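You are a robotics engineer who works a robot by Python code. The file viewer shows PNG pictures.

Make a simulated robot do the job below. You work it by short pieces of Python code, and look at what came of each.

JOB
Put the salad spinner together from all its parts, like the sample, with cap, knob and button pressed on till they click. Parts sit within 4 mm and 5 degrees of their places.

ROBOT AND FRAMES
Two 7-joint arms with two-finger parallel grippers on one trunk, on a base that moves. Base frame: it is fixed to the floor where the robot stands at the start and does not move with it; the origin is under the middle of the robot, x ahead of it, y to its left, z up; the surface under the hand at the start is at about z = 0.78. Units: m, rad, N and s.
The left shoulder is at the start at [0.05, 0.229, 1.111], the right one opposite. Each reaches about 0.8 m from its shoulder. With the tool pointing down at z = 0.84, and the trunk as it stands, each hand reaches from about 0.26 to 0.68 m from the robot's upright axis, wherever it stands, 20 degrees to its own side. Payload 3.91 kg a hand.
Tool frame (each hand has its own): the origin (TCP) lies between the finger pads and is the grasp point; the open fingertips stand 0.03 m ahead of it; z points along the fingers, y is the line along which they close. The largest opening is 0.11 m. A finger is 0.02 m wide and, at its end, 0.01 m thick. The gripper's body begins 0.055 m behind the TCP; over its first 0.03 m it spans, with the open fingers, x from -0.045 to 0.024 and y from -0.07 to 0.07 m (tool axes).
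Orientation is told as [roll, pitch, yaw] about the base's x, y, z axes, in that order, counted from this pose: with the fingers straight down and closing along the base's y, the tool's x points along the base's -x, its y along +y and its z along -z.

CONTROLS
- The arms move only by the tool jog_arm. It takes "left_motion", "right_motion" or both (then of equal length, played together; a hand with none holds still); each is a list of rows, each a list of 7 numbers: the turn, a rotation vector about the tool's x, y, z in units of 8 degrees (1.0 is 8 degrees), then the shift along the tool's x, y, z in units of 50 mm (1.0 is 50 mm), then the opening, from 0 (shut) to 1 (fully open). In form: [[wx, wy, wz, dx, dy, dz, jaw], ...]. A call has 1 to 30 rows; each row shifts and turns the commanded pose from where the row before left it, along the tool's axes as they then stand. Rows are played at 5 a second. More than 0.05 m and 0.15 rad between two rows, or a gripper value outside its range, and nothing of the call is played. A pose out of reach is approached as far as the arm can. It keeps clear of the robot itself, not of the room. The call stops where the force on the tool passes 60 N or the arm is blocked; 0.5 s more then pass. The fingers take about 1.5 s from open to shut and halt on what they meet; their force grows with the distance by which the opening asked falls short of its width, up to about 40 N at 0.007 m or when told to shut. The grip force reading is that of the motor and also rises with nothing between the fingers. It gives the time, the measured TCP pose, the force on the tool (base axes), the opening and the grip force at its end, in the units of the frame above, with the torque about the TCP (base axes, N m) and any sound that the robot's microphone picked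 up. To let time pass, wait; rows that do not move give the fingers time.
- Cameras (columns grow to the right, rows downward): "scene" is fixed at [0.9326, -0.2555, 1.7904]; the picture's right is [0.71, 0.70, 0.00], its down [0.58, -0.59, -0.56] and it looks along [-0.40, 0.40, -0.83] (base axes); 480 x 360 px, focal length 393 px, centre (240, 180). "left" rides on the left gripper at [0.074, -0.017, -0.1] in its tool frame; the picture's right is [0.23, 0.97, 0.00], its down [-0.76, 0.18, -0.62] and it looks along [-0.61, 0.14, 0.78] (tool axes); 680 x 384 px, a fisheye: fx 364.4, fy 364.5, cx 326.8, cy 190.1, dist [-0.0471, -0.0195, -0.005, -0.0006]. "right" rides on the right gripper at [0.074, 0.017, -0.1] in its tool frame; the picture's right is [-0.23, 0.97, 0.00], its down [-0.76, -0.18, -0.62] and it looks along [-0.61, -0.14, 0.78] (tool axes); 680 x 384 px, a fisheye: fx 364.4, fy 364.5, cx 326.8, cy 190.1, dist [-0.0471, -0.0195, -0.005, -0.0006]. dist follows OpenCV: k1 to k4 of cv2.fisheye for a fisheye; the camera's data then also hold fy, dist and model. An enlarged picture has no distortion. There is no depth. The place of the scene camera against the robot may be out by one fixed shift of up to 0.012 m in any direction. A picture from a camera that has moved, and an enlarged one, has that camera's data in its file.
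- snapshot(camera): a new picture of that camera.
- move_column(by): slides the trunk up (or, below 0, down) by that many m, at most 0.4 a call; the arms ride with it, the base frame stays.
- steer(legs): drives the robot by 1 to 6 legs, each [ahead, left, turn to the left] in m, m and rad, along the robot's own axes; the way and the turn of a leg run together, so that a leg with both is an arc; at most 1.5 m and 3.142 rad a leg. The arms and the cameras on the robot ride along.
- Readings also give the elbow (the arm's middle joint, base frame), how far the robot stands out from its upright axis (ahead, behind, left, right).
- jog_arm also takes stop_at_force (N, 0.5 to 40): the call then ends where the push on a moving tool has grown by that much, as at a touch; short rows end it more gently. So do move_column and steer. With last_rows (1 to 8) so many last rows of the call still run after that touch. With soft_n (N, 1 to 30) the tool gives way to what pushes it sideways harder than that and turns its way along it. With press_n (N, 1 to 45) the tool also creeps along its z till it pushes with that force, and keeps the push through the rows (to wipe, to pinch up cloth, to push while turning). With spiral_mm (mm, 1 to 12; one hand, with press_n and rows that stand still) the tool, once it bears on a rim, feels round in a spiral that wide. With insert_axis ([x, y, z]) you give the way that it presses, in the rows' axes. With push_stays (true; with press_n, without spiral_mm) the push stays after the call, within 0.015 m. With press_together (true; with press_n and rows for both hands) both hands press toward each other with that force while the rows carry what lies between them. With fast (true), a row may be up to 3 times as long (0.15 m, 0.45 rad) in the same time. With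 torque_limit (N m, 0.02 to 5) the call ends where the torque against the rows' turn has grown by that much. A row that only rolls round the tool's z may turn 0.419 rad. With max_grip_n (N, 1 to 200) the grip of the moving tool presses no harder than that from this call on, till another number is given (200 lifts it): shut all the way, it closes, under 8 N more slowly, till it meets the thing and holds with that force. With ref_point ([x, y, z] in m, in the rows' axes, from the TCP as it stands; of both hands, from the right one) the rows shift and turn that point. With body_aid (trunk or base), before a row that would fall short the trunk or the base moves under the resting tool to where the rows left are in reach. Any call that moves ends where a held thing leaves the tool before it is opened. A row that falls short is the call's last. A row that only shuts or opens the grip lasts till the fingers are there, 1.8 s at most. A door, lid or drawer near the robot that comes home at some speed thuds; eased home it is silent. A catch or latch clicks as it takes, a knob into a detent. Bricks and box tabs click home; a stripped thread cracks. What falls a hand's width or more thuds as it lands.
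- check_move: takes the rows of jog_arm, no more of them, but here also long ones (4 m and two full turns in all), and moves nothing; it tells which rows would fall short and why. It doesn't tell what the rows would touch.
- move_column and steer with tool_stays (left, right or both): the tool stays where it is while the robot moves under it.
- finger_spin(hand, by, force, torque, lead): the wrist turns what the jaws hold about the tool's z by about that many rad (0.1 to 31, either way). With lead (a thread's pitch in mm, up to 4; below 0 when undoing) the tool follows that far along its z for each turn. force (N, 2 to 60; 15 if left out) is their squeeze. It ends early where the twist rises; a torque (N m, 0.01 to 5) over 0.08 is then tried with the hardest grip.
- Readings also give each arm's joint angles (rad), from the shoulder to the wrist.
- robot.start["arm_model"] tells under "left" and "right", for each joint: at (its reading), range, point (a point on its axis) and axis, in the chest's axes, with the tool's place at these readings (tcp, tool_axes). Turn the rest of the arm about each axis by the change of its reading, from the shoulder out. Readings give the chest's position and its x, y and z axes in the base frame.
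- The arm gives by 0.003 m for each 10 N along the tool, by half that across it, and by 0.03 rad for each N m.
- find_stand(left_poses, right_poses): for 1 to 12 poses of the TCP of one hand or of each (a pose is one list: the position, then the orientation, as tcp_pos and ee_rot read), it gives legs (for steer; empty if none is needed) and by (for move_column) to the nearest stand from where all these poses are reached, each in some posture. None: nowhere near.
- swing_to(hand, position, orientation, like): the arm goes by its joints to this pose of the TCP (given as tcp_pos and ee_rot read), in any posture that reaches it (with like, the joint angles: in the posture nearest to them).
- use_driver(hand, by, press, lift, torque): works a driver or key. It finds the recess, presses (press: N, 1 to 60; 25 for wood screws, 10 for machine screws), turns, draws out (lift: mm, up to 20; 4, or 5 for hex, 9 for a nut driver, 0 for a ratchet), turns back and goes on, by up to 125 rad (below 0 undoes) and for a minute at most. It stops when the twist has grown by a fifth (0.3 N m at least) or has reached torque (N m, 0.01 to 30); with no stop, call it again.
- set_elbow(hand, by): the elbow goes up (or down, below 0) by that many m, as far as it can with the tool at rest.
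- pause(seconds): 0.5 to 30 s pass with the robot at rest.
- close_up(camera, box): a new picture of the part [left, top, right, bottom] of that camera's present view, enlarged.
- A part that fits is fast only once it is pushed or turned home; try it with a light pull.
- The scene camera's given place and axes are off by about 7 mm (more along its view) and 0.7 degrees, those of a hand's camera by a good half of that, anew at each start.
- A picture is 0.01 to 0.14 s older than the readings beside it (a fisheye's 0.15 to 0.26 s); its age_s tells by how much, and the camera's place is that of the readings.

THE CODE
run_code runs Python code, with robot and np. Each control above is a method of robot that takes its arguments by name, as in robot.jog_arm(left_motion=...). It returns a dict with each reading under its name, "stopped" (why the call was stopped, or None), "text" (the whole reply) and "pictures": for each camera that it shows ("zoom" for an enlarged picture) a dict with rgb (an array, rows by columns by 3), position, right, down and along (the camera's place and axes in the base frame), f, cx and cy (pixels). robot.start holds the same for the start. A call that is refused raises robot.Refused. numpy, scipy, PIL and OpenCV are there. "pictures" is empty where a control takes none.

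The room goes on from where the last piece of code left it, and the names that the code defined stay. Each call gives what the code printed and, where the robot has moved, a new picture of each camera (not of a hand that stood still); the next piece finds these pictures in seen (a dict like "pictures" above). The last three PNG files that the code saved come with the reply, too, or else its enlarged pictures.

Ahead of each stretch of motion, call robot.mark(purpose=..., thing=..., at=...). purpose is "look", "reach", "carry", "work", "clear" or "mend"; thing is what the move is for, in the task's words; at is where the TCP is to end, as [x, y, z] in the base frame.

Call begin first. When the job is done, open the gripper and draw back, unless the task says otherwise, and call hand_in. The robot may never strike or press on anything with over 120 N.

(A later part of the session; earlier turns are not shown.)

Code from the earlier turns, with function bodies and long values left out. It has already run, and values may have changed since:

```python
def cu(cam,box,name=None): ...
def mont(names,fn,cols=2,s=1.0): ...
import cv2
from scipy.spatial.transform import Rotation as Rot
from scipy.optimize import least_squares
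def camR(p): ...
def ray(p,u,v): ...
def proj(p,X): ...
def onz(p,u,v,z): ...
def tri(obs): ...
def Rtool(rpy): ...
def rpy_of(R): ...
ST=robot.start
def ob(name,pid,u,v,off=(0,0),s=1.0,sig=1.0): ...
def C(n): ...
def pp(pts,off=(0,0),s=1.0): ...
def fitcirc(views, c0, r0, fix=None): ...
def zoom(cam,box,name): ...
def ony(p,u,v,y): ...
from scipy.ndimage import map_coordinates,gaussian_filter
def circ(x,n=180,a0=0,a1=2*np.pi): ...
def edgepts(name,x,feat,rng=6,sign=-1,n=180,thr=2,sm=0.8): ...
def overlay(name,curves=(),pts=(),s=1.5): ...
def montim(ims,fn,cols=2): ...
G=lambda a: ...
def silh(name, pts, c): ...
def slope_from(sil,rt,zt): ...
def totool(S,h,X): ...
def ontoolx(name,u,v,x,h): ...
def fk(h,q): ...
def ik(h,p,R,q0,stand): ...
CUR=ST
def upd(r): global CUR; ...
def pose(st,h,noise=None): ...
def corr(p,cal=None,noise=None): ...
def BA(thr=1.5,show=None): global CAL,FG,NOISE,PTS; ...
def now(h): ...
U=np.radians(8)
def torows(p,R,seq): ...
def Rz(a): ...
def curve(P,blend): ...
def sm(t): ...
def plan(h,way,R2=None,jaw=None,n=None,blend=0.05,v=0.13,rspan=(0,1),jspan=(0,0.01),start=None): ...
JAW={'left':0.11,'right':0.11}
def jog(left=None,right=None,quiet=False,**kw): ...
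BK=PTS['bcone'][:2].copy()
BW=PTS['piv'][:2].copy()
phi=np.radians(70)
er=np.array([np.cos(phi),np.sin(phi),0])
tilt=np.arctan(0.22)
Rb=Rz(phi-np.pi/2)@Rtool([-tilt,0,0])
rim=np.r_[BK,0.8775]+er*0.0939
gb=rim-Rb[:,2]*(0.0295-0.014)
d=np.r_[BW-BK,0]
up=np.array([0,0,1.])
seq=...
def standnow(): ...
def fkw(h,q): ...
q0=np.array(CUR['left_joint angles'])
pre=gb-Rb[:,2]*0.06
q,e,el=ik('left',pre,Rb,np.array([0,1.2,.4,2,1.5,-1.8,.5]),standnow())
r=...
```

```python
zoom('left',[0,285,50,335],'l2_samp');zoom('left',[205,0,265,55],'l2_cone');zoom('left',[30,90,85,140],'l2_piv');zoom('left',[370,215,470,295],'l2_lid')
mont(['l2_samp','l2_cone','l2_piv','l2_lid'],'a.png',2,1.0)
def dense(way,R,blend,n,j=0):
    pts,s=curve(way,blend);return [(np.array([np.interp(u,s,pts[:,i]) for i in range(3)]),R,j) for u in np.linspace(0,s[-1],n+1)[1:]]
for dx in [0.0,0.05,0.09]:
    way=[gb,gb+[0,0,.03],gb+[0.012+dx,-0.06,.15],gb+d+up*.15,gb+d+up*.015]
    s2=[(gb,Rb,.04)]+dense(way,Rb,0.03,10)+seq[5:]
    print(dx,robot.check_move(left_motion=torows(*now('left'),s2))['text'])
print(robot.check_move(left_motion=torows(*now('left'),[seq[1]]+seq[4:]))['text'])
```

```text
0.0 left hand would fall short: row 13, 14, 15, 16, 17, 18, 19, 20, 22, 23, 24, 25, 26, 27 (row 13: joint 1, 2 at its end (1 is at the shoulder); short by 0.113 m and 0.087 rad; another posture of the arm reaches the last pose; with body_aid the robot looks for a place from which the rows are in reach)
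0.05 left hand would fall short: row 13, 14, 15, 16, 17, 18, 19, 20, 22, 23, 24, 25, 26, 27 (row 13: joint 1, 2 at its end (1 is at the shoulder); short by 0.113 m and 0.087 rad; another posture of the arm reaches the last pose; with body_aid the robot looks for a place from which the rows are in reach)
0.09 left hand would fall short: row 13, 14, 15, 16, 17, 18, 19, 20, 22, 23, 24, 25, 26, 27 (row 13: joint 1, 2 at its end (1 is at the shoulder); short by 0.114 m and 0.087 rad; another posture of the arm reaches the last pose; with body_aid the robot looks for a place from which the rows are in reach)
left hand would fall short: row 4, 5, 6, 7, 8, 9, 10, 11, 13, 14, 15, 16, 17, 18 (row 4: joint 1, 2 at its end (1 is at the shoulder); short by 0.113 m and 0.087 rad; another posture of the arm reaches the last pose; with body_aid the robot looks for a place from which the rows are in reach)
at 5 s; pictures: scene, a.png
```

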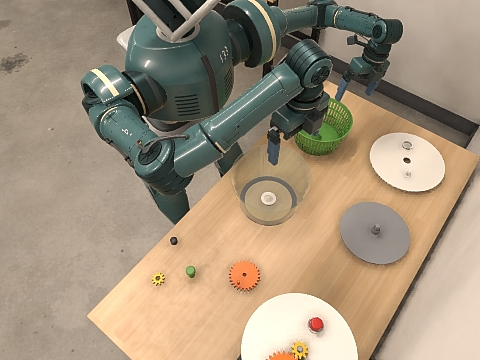

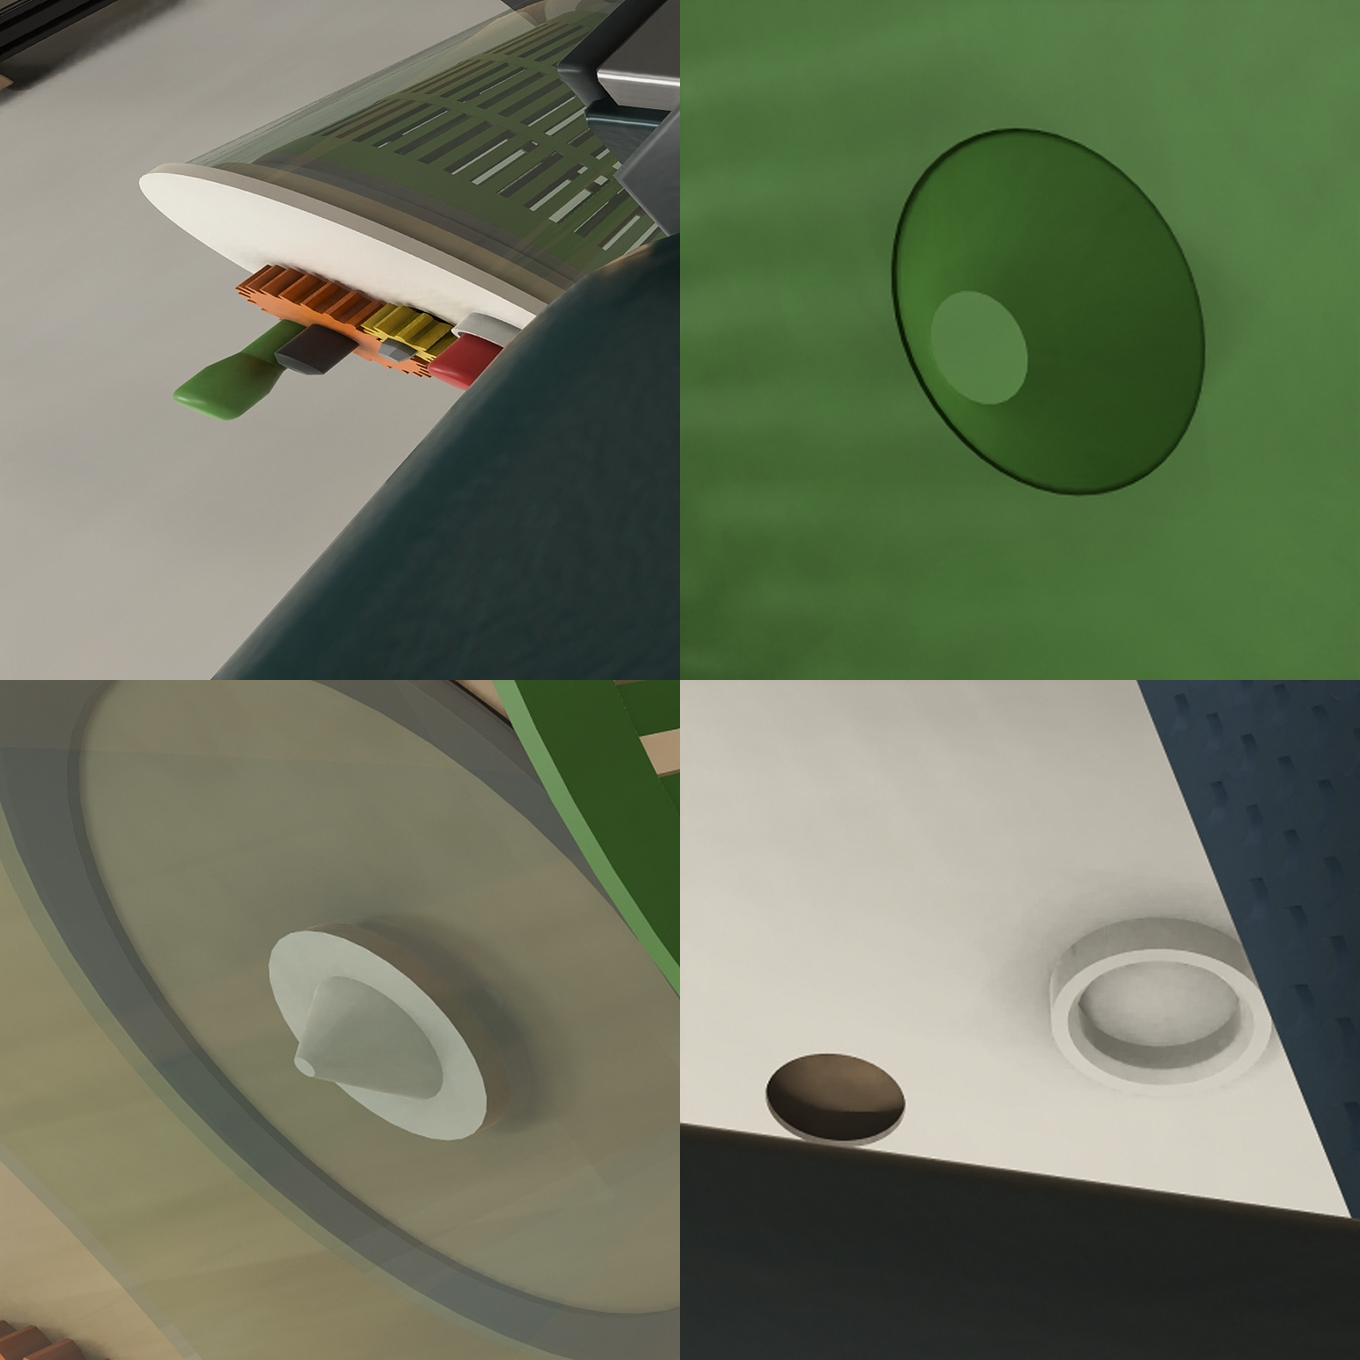

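```python
ob('l2_cone','bcone',979.5,347.5,(680,0));ob('l2_piv','piv',304.5,1065.5,(0,680));ob('l2_lid','lhole',835.5,1100,(680,680));ob('l2_lid','lring',1162,1023,(680,680),sig=1.5)
BA(show=['bcone','piv','hex','lpost','lhole','button'])
def chk(h,s): return robot.check_move(**{h+'_motion':torows(*now(h),s)})['text'][:170]
print('direct',chk('left',seq[6:]))
print('low',chk('left',[(gb-up*.15,Rb,0),(gb+d-up*.15,Rb,0)]+seq[6:]))
print('low2',chk('left',[(gb-up*.07,Rb,0),(gb+d-up*.07,Rb,0)]+seq[6:]))
for dx in [0.08,0.12,0.16]:
    print('fwd',dx,chk('left',[(gb,Rb,0),(gb+[dx,-.08,0],Rb,0),(gb+d,Rb,0)]+seq[6:]))
    print('fwd up',dx,chk('left',[(gb,Rb,0),(gb+[dx,-.05,0.1],Rb,0),(gb+[dx,-.12,0.15],Rb,0),(gb+d+up*.15,Rb,0)]+seq[4:]))
```

```text
s1_lf ('F', 'left', -1, -1) [2.1 0.5]
37.5 {'scene': array([ 0.0035,  0.0029,  0.0117, -0.0064, -0.0035,  0.0003]), 'left': array([-0.0014, -0.0004, -0.0002, -0.0039,  0.0095,  0.0054]), 'right': array([ 0.0002,  0.0009,  0.0104, -0.0004, -0.003 , -0.0006])} [0.0097 0.0009 0.029  0.7797]
bcone [0.517  0.5183 0.7999]
piv [0.5667 0.2312 0.8058]
hex [0.8486 0.3616 0.8231]
lpost [0.8088 0.5911 0.8132]
lhole [0.7805 0.6385 0.7903]
button [0.4019 0.6684 0.8002]
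{(0, 'right'): array([-0.3, -0.1,  0.3, -0.3,  0.3, -0.7]), (1, 'left'): array([-0. ,  0.4, -1.3,  1.6, -1.6,  2.5]), (1, 'right'): array([ 0.8, -0.1, -0.5,  0.4, -0.1,  0.8]), (2, 'left'): array([ 0.9,  0.3,  1.5, -0.4, -0.5,  0.3])}
direct left hand would fall short: row 1, 2, 3, 4, 5, 6, 7, 8, 10, 11, 12, 13, 14, 15 (row 1: joint 1, 2 at its end (1 is at the shoulder); short by 0.08 m and 0.052 rad; anothe
low left hand would fall short: row 6, 7, 8, 9, 12, 13, 14, 15, 16, 17 (row 6: the arm would meet the other arm; short by 0.136 m and 0.0 rad; another posture of the arm reac
low2 left hand would fall short: row 6, 7, 8, 9, 12, 13, 14, 15, 16, 17 (row 6: the arm would meet the other arm; short by 0.137 m and 0.0 rad; another posture of the arm reac
fwd 0.08 left hand would fall short: row 4, 5, 6, 7, 8, 9, 10, 11, 13, 14, 15, 16, 17, 18 (row 4: joint 1, 2 at its end (1 is at the shoulder); short by 0.132 m and 0.105 rad; ano
fwd up 0.08 left hand would fall short: row 7, 8, 9, 10, 11, 12, 13, 14, 16, 17, 18, 19, 20, 21 (row 7: joint 1, 2 at its end (1 is at the shoulder); short by 0.113 m and 0.087 rad; 
fwd 0.12 left hand would fall short: row 4, 5, 6, 7, 8, 9, 10, 11, 13, 14, 15, 16, 17, 18 (row 4: joint 1, 2 at its end (1 is at the shoulder); short by 0.132 m and 0.105 rad; ano
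fwd up 0.12 left hand would fall short: row 7, 8, 9, 10, 11, 12, 13, 14, 16, 17, 18, 19, 20, 21 (row 7: joint 1, 2 at its end (1 is at the shoulder); short by 0.113 m and 0.087 rad; 
fwd 0.16 left hand would fall short: row 4, 5, 6, 7, 8, 9, 10, 11, 13, 14, 15, 16, 17, 18 (row 4: joint 1, 2 at its end (1 is at the shoulder); short by 0.132 m and 0.105 rad; ano
fwd up 0.16 left hand would fall short: row 7, 8, 9, 10, 11, 12, 13, 14, 16, 17, 18, 19, 20, 21 (row 7: joint 1, 2 at its end (1 is at the shoulder); short by 0.113 m and 0.087 rad;
at 5 s; pictures: scene
```

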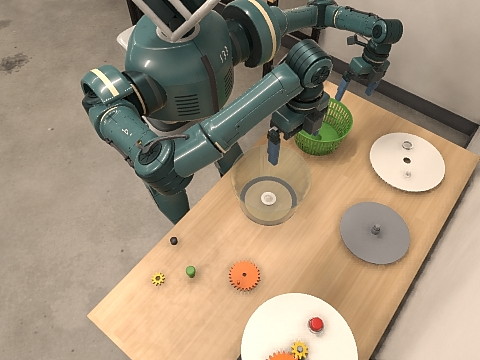

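```python
BK=PTS['bcone'][:2].copy();BW=PTS['piv'][:2].copy();d=np.r_[BW-BK,0]
zoom('left',[70,0,350,200],'l2_bk')
gf=lambda a:a[...,1]-a[...,0]
x=np.array([*BK,0.878,0.0955])
V=[(n,edgepts(n,x,gf,rng=5,thr=6)) for n in ['l2_bk','l_basket','s_basket','r1_lid']]
x,sd=fitcirc(V,x[:3],x[3]);print(x,sd,[len(v[1]) for v in V]);bk=x
rim=np.r_[bk[:2],bk[2]]+er*(bk[3]-0.0015)
gb=rim-Rb[:,2]*(0.0295-0.015);print(gb)
Lm=plan('left',[gb-Rb[:,2]*0.022],Rb,jaw=0.03,n=14,jspan=(0,.6))
Rm=plan('right',[[0.50,-0.135,0.93]],Rtool([0,0,-0.2]),jaw=0.06,n=14,jspan=(0.2,1))
print(robot.check_move(left_motion=Lm,right_motion=Rm)['text'])
# pinion orientation, to choose the right hand's yaw now
def ang(name,pts,z,c,off=(0,0),s=1.):
    P=np.array([onz(C(name),*q,z)[:2] for q in pp(pts,off,s)]);cc=P.mean(0) if c is None else c
    return np.degrees(np.arctan2(*(P-cc).T[::-1])),np.linalg.norm(P-cc,axis=1),cc
def cmean(a,per): return np.degrees(np.angle(np.mean(np.exp(1j*np.radians(a)*360/per))))*per/360
zp=PTS['pinion'][2]
for nm,hx,th,s in [('s_small',[(252,686),(298,687),(313,724),(287,760),(243,759),(227,723)],[(240,634),(303,629),(353,659),(371,714),(351,774),(299,815),(236,820),(186,789),(168,734),(188,674)],2.5),('r_small',[(175,420),(202,430),(206,457),(184,474),(157,463),(153,437)],[(178,383),(219,400),(246,435),(246,475),(220,503),(180,509),(140,492),(114,459),(113,419),(138,390)],1)]:
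    a,r_,c=ang(nm,hx,zp,None,s=s);print('hex corners',cmean(a,60),r_.mean(),c,a.round())
    a,r_,c=ang(nm,th,zp,None,s=s);print('teeth',cmean(a,36),r_.mean(),c,a.round())
a,r_,c=ang('s_plate2',[(1091,164),(1122,169),(1135,194),(1117,216),(1086,212),(1073,187)],PTS['hex'][2],None,(720,0),1.5);print('shaft',cmean(a,60),r_.mean(),c)
```

```text
[0.5176 0.5185 0.8772 0.096 ] 0.37 [124, 138, 180, 111]
[0.551  0.6103 0.8914]
every row is in reach
hex corners -16.05170808676463 0.0075595190785285185 [ 0.5268 -0.1494] [ 165.  102.   44.  -16.  -77. -135.]
teeth 14.403157590050212 0.017540772105493794 [ 0.5268 -0.1495] [ 158.  122.   86.   51.   14.  -22.  -58.  -94. -129. -165.]
hex corners -9.450046058433848 0.007405811934742622 [ 0.5269 -0.1494] [ 166.  112.   53.  -14.  -69. -126.]
teeth 14.765107470574337 0.01753211972184513 [ 0.5269 -0.1494] [ 159.  123.   88.   51.   14.  -22.  -58.  -93. -129. -166.]
shaft -27.400216085835726 0.004699151132083409 [0.8487 0.3617]
at 5 s; pictures: scene, 082_zoom.png
```

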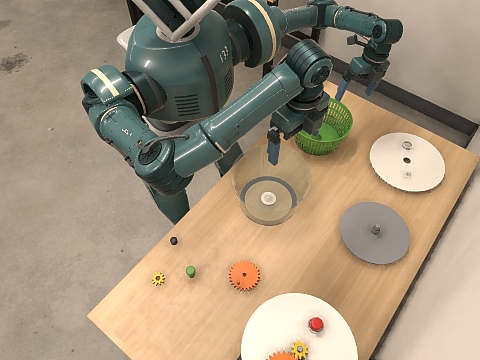

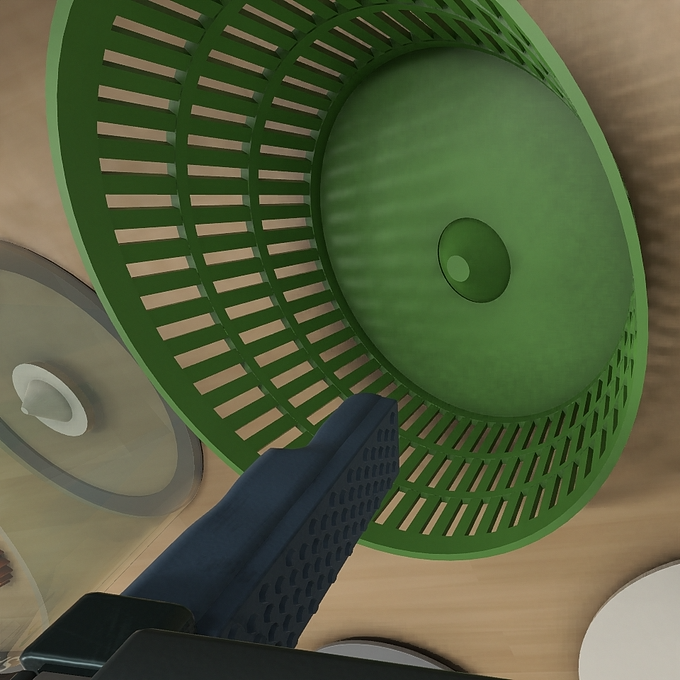

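```python
Rpin=Rtool([0,0,np.radians(-21.5)])
Lm=plan('left',[gb],Rb,jaw=0.026,n=15,jspan=(0,.6))
Rm=plan('right',[[0.527,-0.1495,0.92]],Rpin,jaw=0.056,n=15,jspan=(0.2,1))
robot.mark(purpose='reach',thing='basket',at=list(map(float,gb)))
r=jog(Lm,Rm)
zoom('left',[230,60,410,240],'l3_grip')
montim([overlay('l3_grip',[circ(bk,360)],s=1.2)],'o2.png',1)
```

```text
t: 8.1 | left_tcp_pos: [0.5512, 0.6097, 0.8914] | left_ee_rot: [-0.216, 0.005, -0.346] | left_wrist_force: [0.6, -0.3, -0.7] | left_torque: [0.02, 0.0, 0.02] | left_finger_gap: 0.0256 | left_grip_force: 0.0 | left_joint angles: [-0.538, 1.237, 0.623, 2.096, 1.573, -1.751, 0.096] | left_elbow: [0.289, 0.7449, 1.0227] | right_tcp_pos: [0.5284, -0.15, 0.9217] | right_ee_rot: [0.0, 0.001, -0.372] | right_wrist_force: [-0.3, -0.2, 0.5] | right_torque: [-0.01, 0.01, -0.02] | right_finger_gap: 0.0557 | right_grip_force: 0.1 | right_joint angles: [1.656, 1.491, -1.655, 2.234, -1.564, 1.567, -2.103] | right_elbow: [0.2799, -0.3193, 1.1123] | left joints allow a turn about the tool's z of: [2.967, -2.793] | right joints allow a turn about the tool's z of: [5.061, -0.873] | chest position: [0.2262, 0.2218, 1.1103]
at 8 s; pictures: scene, right, left, o2.png
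```

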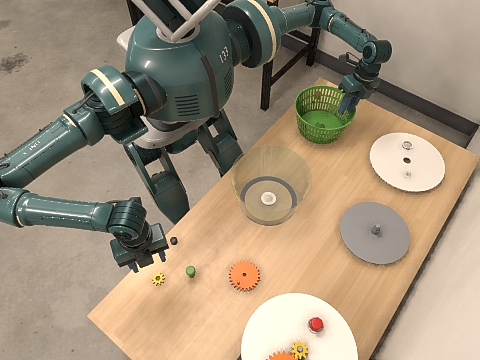

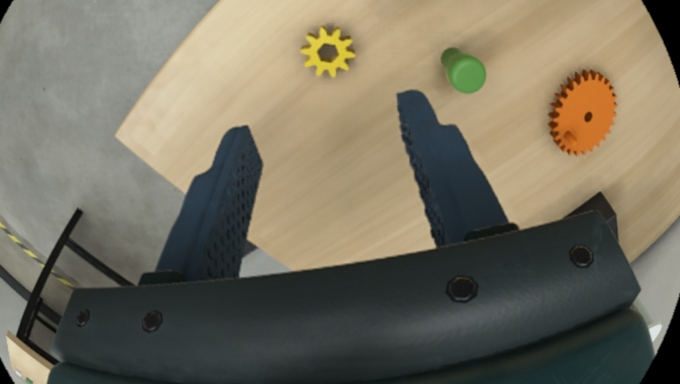

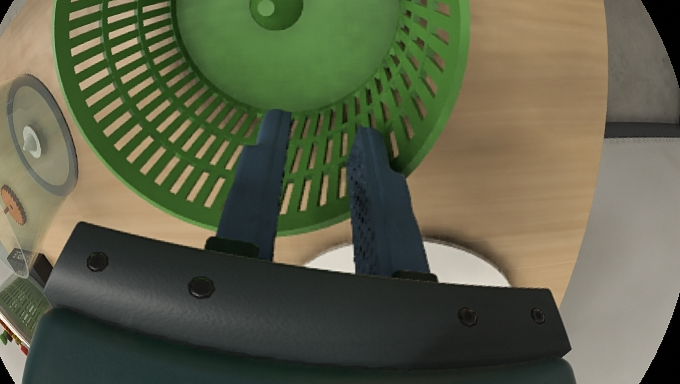

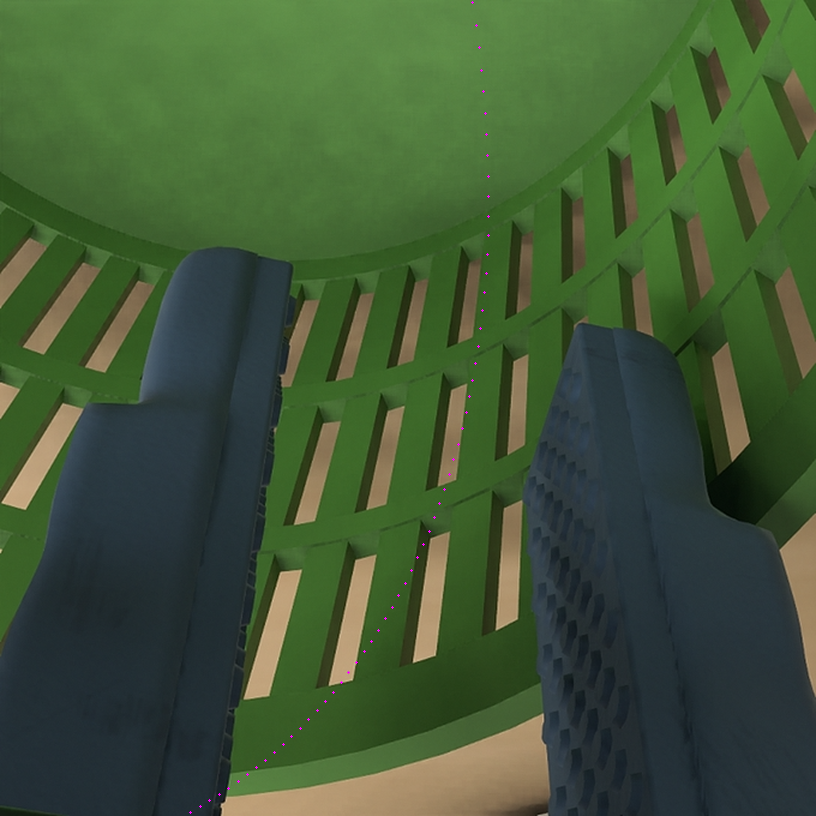

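```python
zoom('scene',[280,65,380,150],'s3_bk');zoom('left',[50,0,480,240],'l3_bk');zoom('left',[245,0,305,35],'l3_cone');zoom('left',[10,120,55,165],'l3_piv')
montim([overlay('s3_bk',[circ(bk,120)],s=1.5),overlay('l3_bk',[circ(bk,120)],s=1),overlay('l3_cone',s=1),overlay('l3_piv',[PTS['piv']],s=1)],'o3.png',2)
print(np.array(Lm).round(3))
```

```text
[[-0.     0.    -0.    -0.    -0.     0.032  0.915]
 [-0.     0.001 -0.    -0.    -0.001  0.053  0.83 ]
 [-0.001  0.002 -0.    -0.    -0.001  0.071  0.745]
 [-0.001  0.002 -0.    -0.001 -0.001  0.086  0.661]
 [-0.001  0.002 -0.    -0.001 -0.001  0.097  0.576]
 [-0.001  0.003 -0.001 -0.001 -0.001  0.105  0.491]
 [-0.001  0.003 -0.001 -0.001 -0.001  0.11   0.406]
 [-0.001  0.003 -0.001 -0.001 -0.001  0.112  0.321]
 [-0.001  0.003 -0.001 -0.001 -0.001  0.11   0.236]
 [-0.001  0.003 -0.001 -0.001 -0.001  0.105  0.236]
 [-0.001  0.002 -0.    -0.001 -0.001  0.097  0.236]
 [-0.001  0.002 -0.    -0.001 -0.001  0.086  0.236]
 [-0.001  0.002 -0.    -0.001 -0.001  0.071  0.236]
 [-0.     0.001 -0.    -0.001 -0.001  0.053  0.236]
 [-0.     0.    -0.    -0.    -0.     0.032  0.236]]
at 8 s; pictures: o3.png
```

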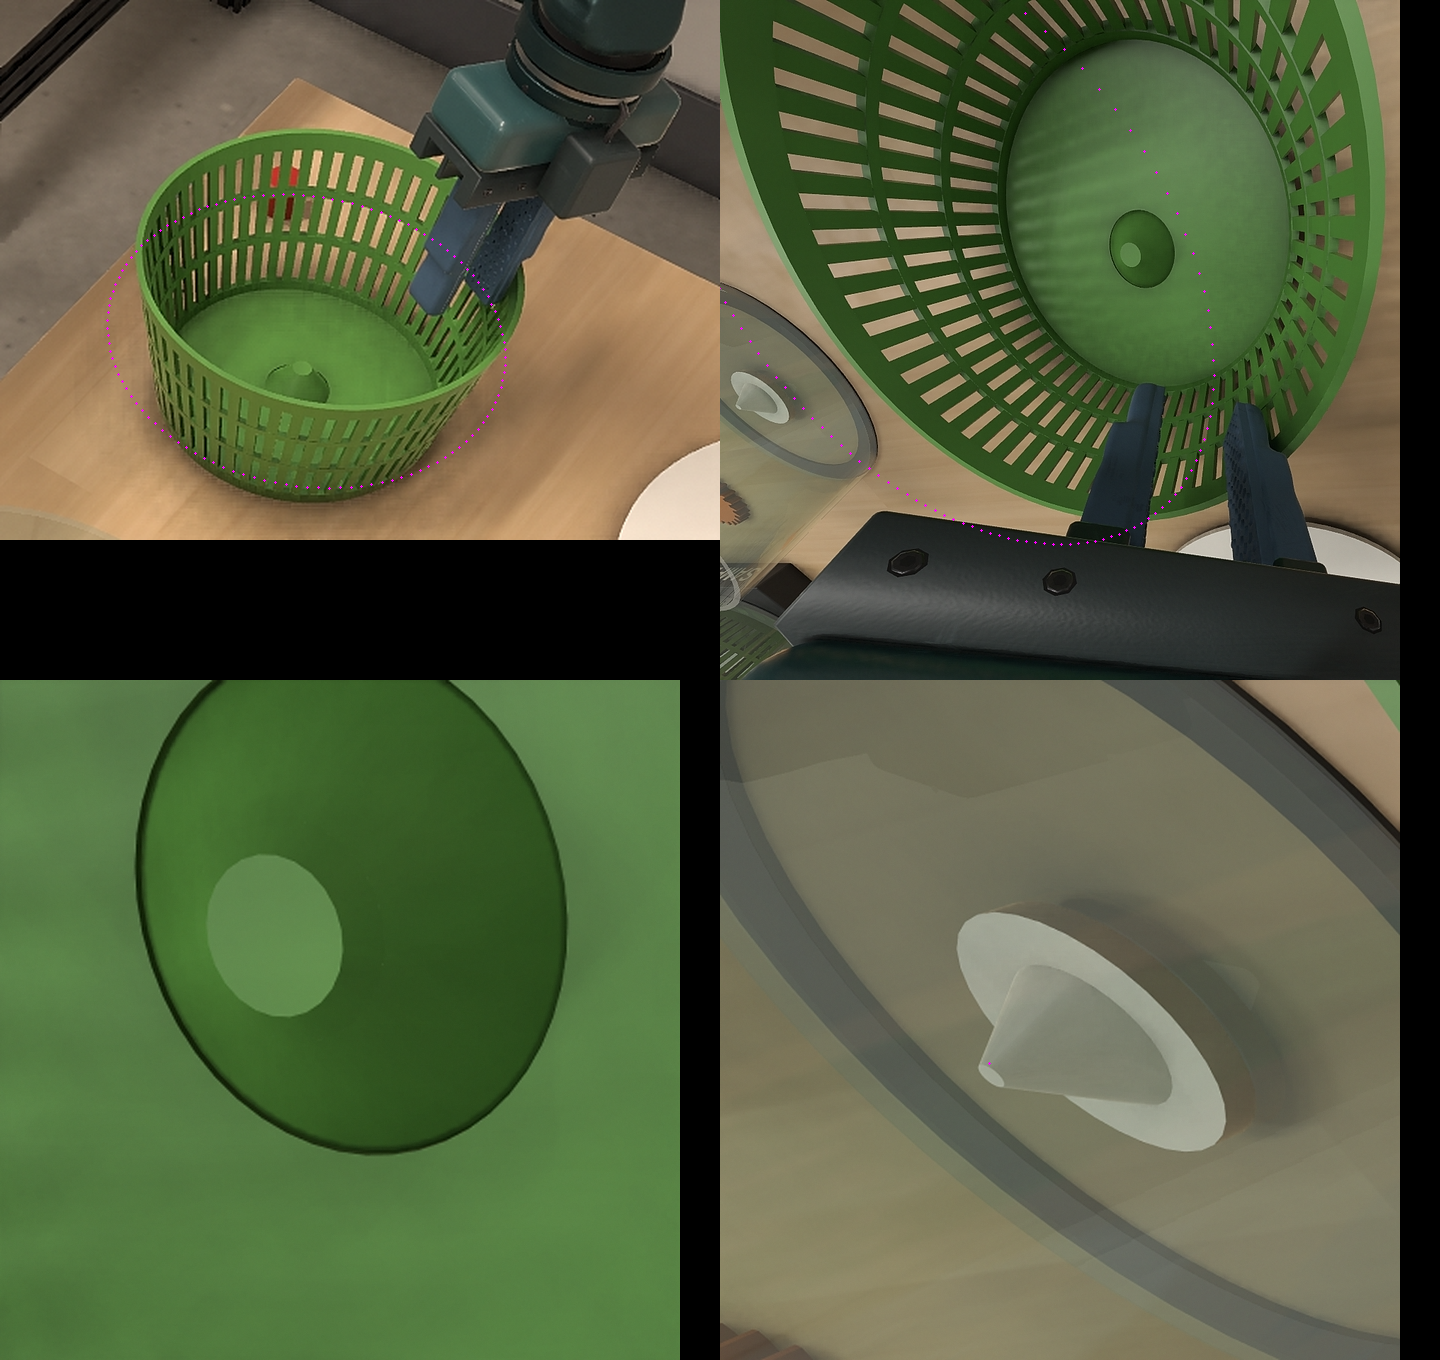

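```python
print('cone',tri([(C('s3_bk'),302.5/1.5,368.5/1.5),(C('l3_cone'),275,935-680)]))
def circ3(c,n,r,N=180):
    n=np.array(n)/np.linalg.norm(n);a=np.cross([0,1.,0],n);a/=np.linalg.norm(a);b=np.cross(n,a);t=np.linspace(0,2*np.pi,N,endpoint=False)
    return np.array(c)+r*(np.cos(t)[:,None]*a+np.sin(t)[:,None]*b)
def fitcirc3(views,c0,r,freer=False):
    rays=[(C(n)['position'],ray(C(n),*q)) for n,pts in views for q in pts]
    O=np.array([a for a,b in rays]);D=np.array([b for a,b in rays])
    def res(x):
        n=np.array([x[3],x[4],1.]);t=((x[:3]-O)@n)/(D@n)
        return (np.linalg.norm(O+D*t[:,None]-x[:3],axis=1)-(x[5] if freer else r))*1000
    s=least_squares(res,np.r_[c0,0,0,r],x_scale=[.001,.001,.001,.01,.01,.001],loss='soft_l1',f_scale=0.3)
    return s.x,round(float(np.median(np.abs(s.fun))),2)
x,sd=fitcirc3([('s3_bk',pp([(137,250),(305,128),(524,292),(350,411),(200,156),(200,357),(470,381)],s=1.5)),('l3_bk',pp([(1385,200),(1360,0),(1320,410),(1155,519),(1000,469),(860,350),(722,80)],(720,0)))],[.51,.56,.877],.096);print(x,sd)
montim([overlay('s3_bk',[circ3(x[:3],[x[3],x[4],1],.096)],s=1.5),overlay('l3_bk',[circ3(x[:3],[x[3],x[4],1],.096)],s=1)],'o4.png',2)
```

```text
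cone (array([0.4966, 0.5635, 0.8015]), [0.00017970051179211867, 0.00017970051179212854])
[0.4954 0.5665 0.8753 0.0322 0.0176 0.096 ] 1.17
at 8 s; pictures: o4.png
```

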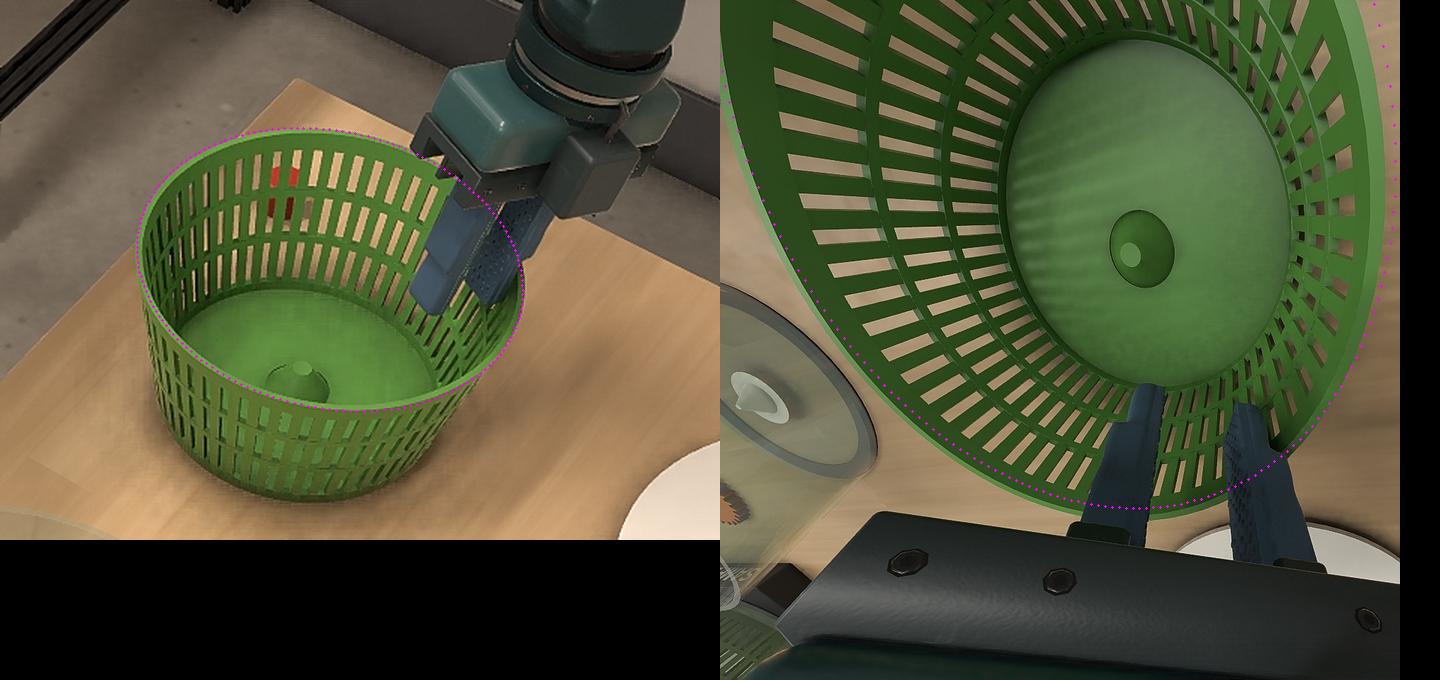

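```python
ob('l3_piv','piv',991.5,1076.5,(720,680))
ob('s3_bk','bcone2',302.5,368.5,s=1.5);ob('l3_cone','bcone2',275,935.5,(0,680),sig=2)
BA(show=['bcone2','piv'])
x=np.array([*PTS['bcone2'][:2],0.878,0.096])
for rg in (12,4):
    V=[(n,edgepts(n,x,gf,rng=rg if n[0]=='l' else 4,thr=6)) for n in ['l3_bk','s3_bk']]
    x,sd=fitcirc(V,x[:3],x[3]);print(x,sd,[len(v[1]) for v in V])
print(fitcirc3(V,x[:3],x[3]));bk=x
a=robot.snapshot(camera='scene')['pictures']['scene']['rgb'].astype(int);b=ST['pictures']['scene']['rgb'].astype(int)
df=cv2.resize(np.clip(np.abs(a-b)*3,0,255).astype(np.uint8),None,fx=1.5,fy=1.5)
zoom('right',[290,15,366,91],'r3_pin')
montim([overlay('s3_bk',[circ(x)],s=1.5),overlay('l3_bk',[circ(x)],s=1),df,overlay('r3_pin',[PTS['pinion']],s=1)],'o5.png',2)
```

```text
s1_lf ('F', 'left', -1, -1) [2.4 0.5]
37.5 {'scene': array([ 0.0029,  0.0025,  0.0134, -0.0067, -0.0027,  0.0001]), 'left': array([-0.0013, -0.0011,  0.0003, -0.0061,  0.0084,  0.006 ]), 'right': array([ 0.0001,  0.0005,  0.011 , -0.0006, -0.0026, -0.0002])} [0.0097 0.0008 0.0295 0.78  ]
bcone2 [0.4962 0.5637 0.8009]
piv [0.5669 0.2314 0.8062]
{(1, 'left'): array([-0.1,  0.1, -1. ,  1.4, -0.8,  3.5]), (1, 'right'): array([ 0.6, -0.1, -0.2,  0.2, -0.2,  0.8]), (2, 'left'): array([ 1.1,  0.1,  1.7, -0.7, -0.9,  0.5]), (3, 'left'): array([-0.6,  0. , -0.2,  0.4,  0.2, -1.8])}
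[0.4965 0.5637 0.878  0.096 ] 0.33 [99, 158]
[0.4965 0.5637 0.878  0.096 ] 0.37 [102, 159]
(array([0.4966, 0.5637, 0.878 , 0.0037, 0.0013, 0.096 ]), 0.08)
at 8 s; pictures: o5.png
```

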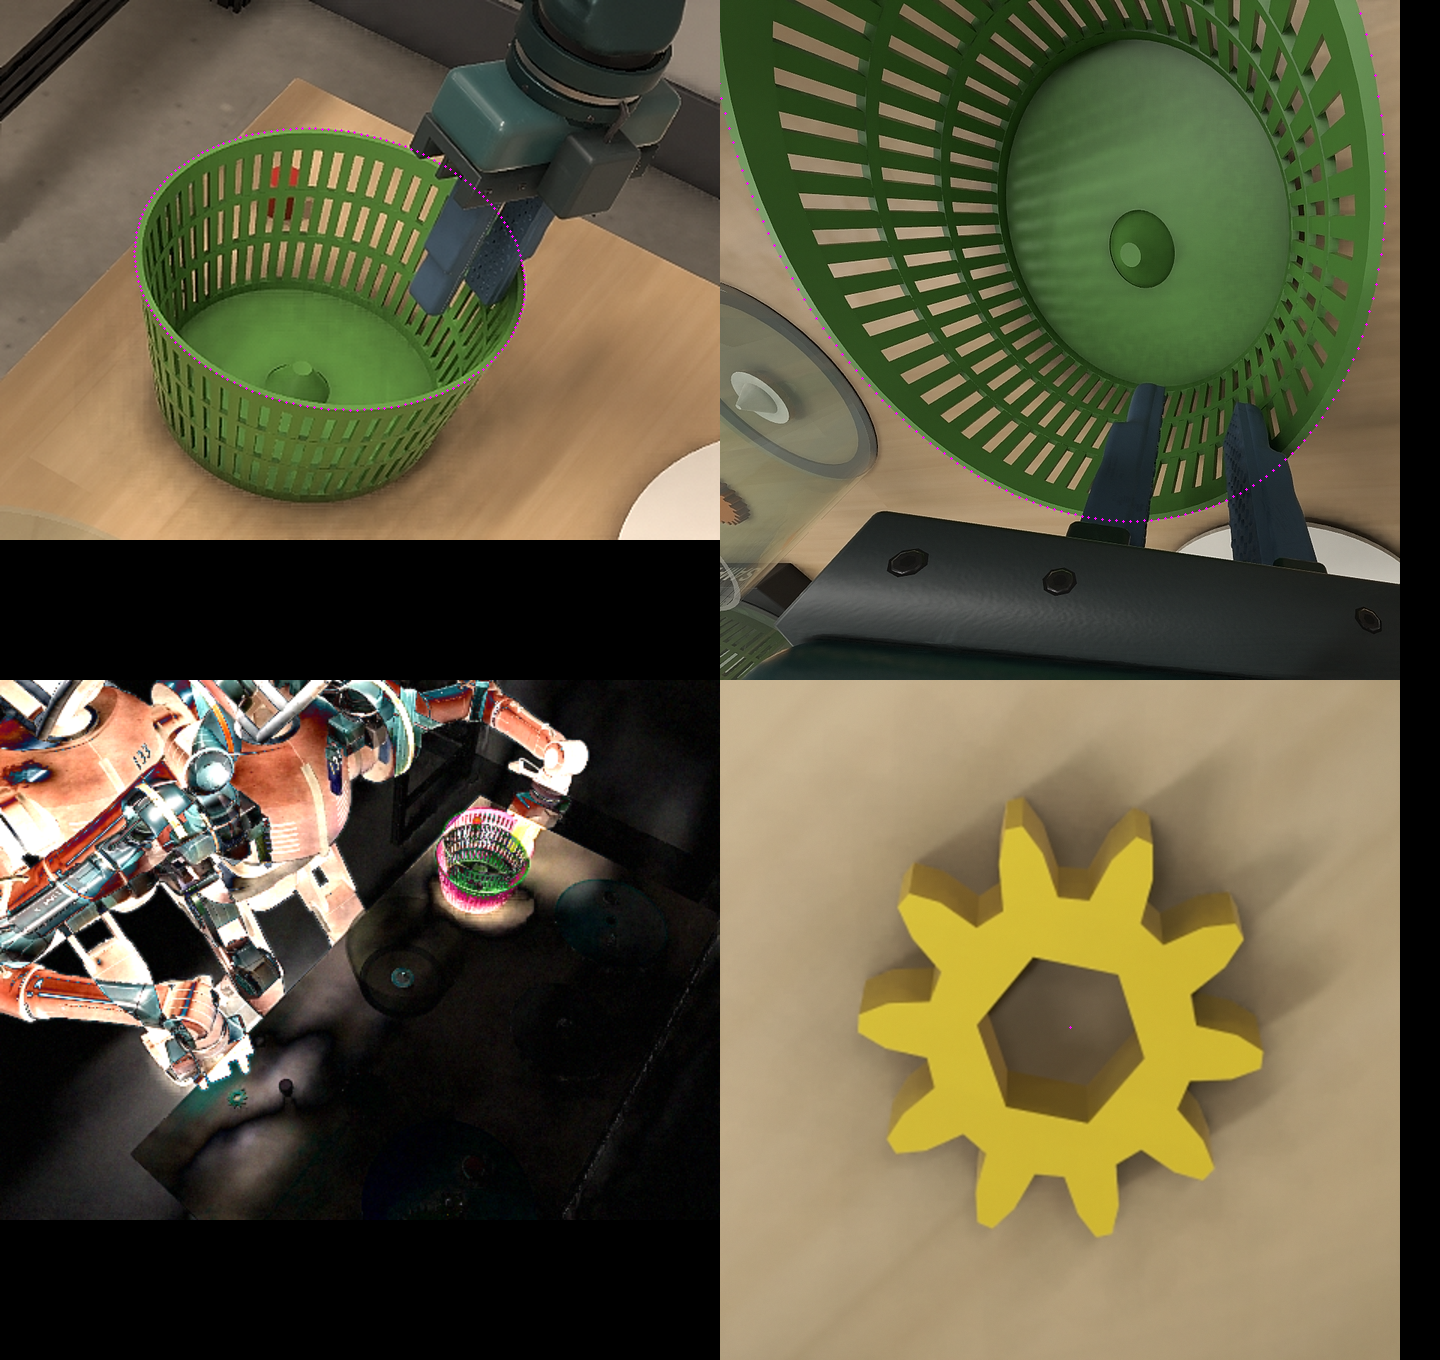

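```python
def rimgrip(c,ztop,phi,depth=0.015):
    e=np.array([np.cos(phi),np.sin(phi),0]);R=Rz(phi-np.pi/2)@Rtool([-tilt,0,0])
    return np.r_[c[:2],ztop]+e*0.0943-R[:,2]*(0.0295-depth),R,e
gb,Rb,er=rimgrip(bk,bk[2],np.radians(48))
p,R=now('left')
robot.mark(purpose='mend',thing='basket',at=list(map(float,gb)))
Lm=plan('left',[p+[-.002,-.002,0.034],gb-Rb[:,2]*0.035,gb],Rb,n=14,blend=0.012,rspan=(0.3,0.7))
print(np.abs(np.array(Lm)[:,:3]).max())
r=jog(Lm)
zoom('left',[230,60,410,240],'l4_grip')
montim([overlay('l4_grip',[circ(bk,360)],s=1.)],'o6.png',1)
```

```text
0.6963030190896445
t: 11.3 | left_tcp_pos: [0.5615, 0.6369, 0.892] | left_ee_rot: [-0.217, 0.002, -0.738] | left_wrist_force: [-0.1, -0.2, 0.2] | left_torque: [-0.01, 0.01, 0.0] | left_finger_gap: 0.0256 | left_grip_force: 0.1 | left_joint angles: [-0.541, 1.335, 0.583, 1.979, 1.6, -1.756, -0.356] | left_elbow: [0.3039, 0.7509, 1.0501] | left joints allow a turn about the tool's z of: [2.618, -3.316] | chest position: [0.2262, 0.2225, 1.1105]
at 11 s; pictures: scene, left, o6.png
```

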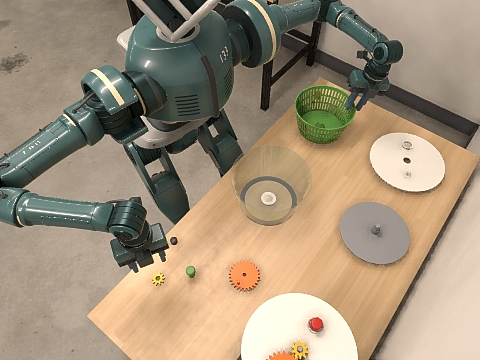

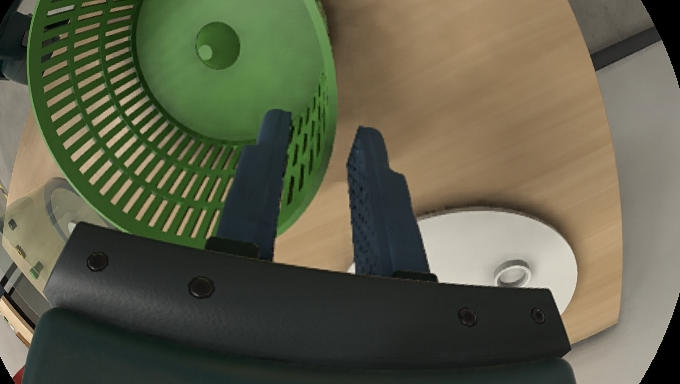

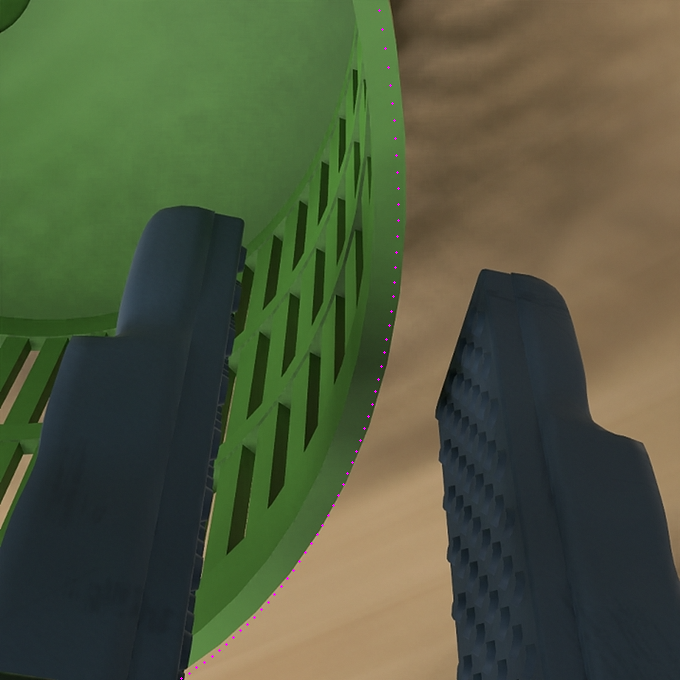

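```python
def still(j,n=1): return [[0,0,0,0,0,0,float(j/0.11)] for _ in range(n)]
robot.mark(purpose='reach',thing='basket',at=list(map(float,gb)))
r=jog(still(0))
plate_seq=seq[6:8]
for dz in [0,0.08,0.16,0.22,0.26]:
  for ph in [48,20,80]:
    g2,R2,e2=rimgrip(BW,bk[2],np.radians(ph))
    s2=[(gb+up*(0.14-dz),Rb,0),(g2+up*(0.14-dz),R2,0),(g2+up*(0.015-dz),R2,0)]+plate_seq
    print(dz,ph,chk('left',s2)[:110])
```

```text
t: 12.1 | left_tcp_pos: [0.5614, 0.6368, 0.8921] | left_ee_rot: [-0.219, 0.004, -0.737] | left_wrist_force: [0.3, 0.0, 0.3] | left_mean force: [-0.07, -0.17, 0.3] | left_torque: [0.01, 0.11, 0.06] | left_finger_gap: 0.0025 | left_grip_force: 39.8 | left_joint angles: [-0.541, 1.337, 0.581, 1.977, 1.602, -1.756, -0.354] | left_elbow: [0.3039, 0.7509, 1.0501] | left joints allow a turn about the tool's z of: [2.618, -3.316] | chest position: [0.2262, 0.2225, 1.1105]
0 48 left hand would fall short: row 4, 5 (row 4: joint 1, 2 at its end (1 is at the shoulder); short by 0.169 m an
0 20 left hand would fall short: row 2, 3, 4, 5 (row 2: joint 1, 2 at its end (1 is at the shoulder); short by 0.03
0 80 left hand would fall short: row 4, 5 (row 4: joint 1, 2 at its end (1 is at the shoulder); short by 0.113 m an
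0.08 48 left hand would fall short: row 3, 4, 5 (row 3: joint 1, 2 at its end (1 is at the shoulder); short by 0.058 m
0.08 20 left hand would fall short: row 2, 3, 4, 5 (row 2: joint 1, 2 at its end (1 is at the shoulder); short by 0.04
0.08 80 left hand would fall short: row 4, 5 (row 4: joint 1, 2 at its end (1 is at the shoulder); short by 0.159 m an
0.16 48 every row is in reach
0.16 20 every row is in reach
0.16 80 every row is in reach
0.22 48 every row is in reach
0.22 20 every row is in reach
0.22 80 every row is in reach
0.26 48 every row is in reach
0.26 20 every row is in reach
0.26 80 every row is in reach
at 12 s; pictures: scene, left
```

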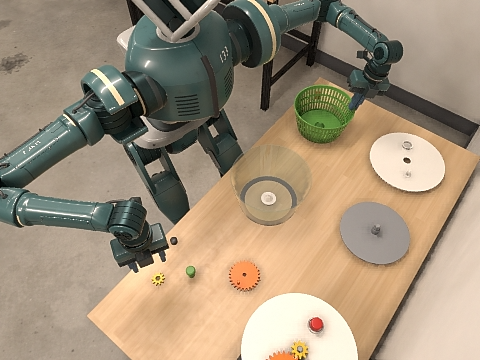

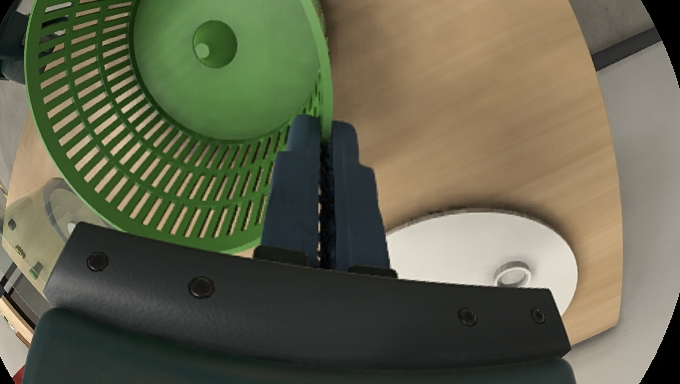

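```python
g2,R2,e2=rimgrip(BW,bk[2]+0.016,np.radians(48))
robot.mark(purpose='carry',thing='basket',at=list(map(float,g2)))
r=upd(robot.move_column(by=0.16));print(r['text'].replace('\n',' | '))
zoom('scene',[285,25,385,115],'s5_bk');zoom('left',[20,0,340,250],'l5_bk')
x=np.array([*(bk[:3]+now('left')[0]-gb),0.096])
def edge3(name,X,feat,rng=6,sign=-1,thr=2,sg=0.8):
    p=C(name);im=gaussian_filter(feat(p['rgb'].astype(float)),sg)
    q=proj(p,X);t=np.roll(q,-1,0)-np.roll(q,1,0);nn=np.c_[t[:,1],-t[:,0]];nn/=np.linalg.norm(nn,axis=1)[:,None]
    if np.median(np.sum(nn*(q-proj(p,X.mean(0))),1))<0: nn=-nn
    s=np.arange(-rng,rng+.01,.25);out=[]
    for a,b in zip(q,nn):
        P=a+s[:,None]*b
        if P.min()<1 or P[:,0].max()>im.shape[1]-1 or P[:,1].max()>im.shape[0]-1: continue
        g=np.gradient(map_coordinates(im,[P[:,1]-.5,P[:,0]-.5],order=1),.25);g=gaussian_filter(g,2)
        g=np.abs(g) if sign==0 else g*sign
        k=np.argmax(g)
        if g[k]>thr and 0<k<len(s)-1: out.append(P[k])
    return np.array(out)
def track(names,c,r,feat,rngs=(14,5,3),thr=6,n0=(0,0),sign=-1):
    x=np.r_[c,n0]
    for rg in rngs:
        V=[(n,edge3(n,circ3(x[:3],[x[3],x[4],1],r),feat,rng=rg,thr=thr,sign=sign)) for n in names]
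        x,sd=fitcirc3(V,x[:3],r)
    print(x,sd,[len(v[1]) for v in V]);return x,V
xb,V=track(['s5_bk','l5_bk'],x[:3],0.096,gf)
cc=circ3(xb[:3],[xb[3],xb[4],1],.096)
montim([overlay('s5_bk',[cc],s=1.5),overlay('l5_bk',[cc],s=1)],'o7.png',2)
```

```text
t: 15.0 | left_tcp_pos: [0.5607, 0.6368, 0.9693] | left_ee_rot: [-0.214, -0.002, -0.739] | left_wrist_force: [0.0, -0.3, -1.2] | left_torque: [0.07, -0.09, -0.01] | left_finger_gap: 0.0025 | left_grip_force: 39.9 | left_joint angles: [-0.527, 1.328, 0.574, 1.983, 1.592, -1.763, -0.354] | left_elbow: [0.3013, 0.7503, 1.1218] | right_tcp_pos: [0.527, -0.1495, 0.9971] | right_ee_rot: [0.0, 0.0, -0.376] | right_wrist_force: [0.2, 0.0, -1.1] | right_torque: [0.01, 0.01, 0.01] | right_finger_gap: 0.0557 | right_grip_force: 0.1 | right_joint angles: [1.698, 1.489, -1.703, 2.238, -1.566, 1.56, -2.1] | right_elbow: [0.2774, -0.3176, 1.1896] | trunk travel left (down, up): [-0.407, 0.096] | robot x, y, heading: [0.2245, 0.2215, -0.08] | stands out: [0.377, 0.295, 0.594, 0.599] | chest position: [0.2268, 0.2225, 1.1868] | chest axes: [[0.9969, -0.0793, -0.0001], [0.0793, 0.9969, -0.0001], [0.0001, 0.0001, 1.0]] | stops so far: 1 | stopped: the arm was blocked (the scanner: something stands in the trunk's way); the commanded pose is now the measured one
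[ 0.4938  0.5646  0.9525 -0.0081 -0.0077  0.096 ] 0.16 [166, 89]
at 15 s; pictures: scene, right, left, o7.png
```

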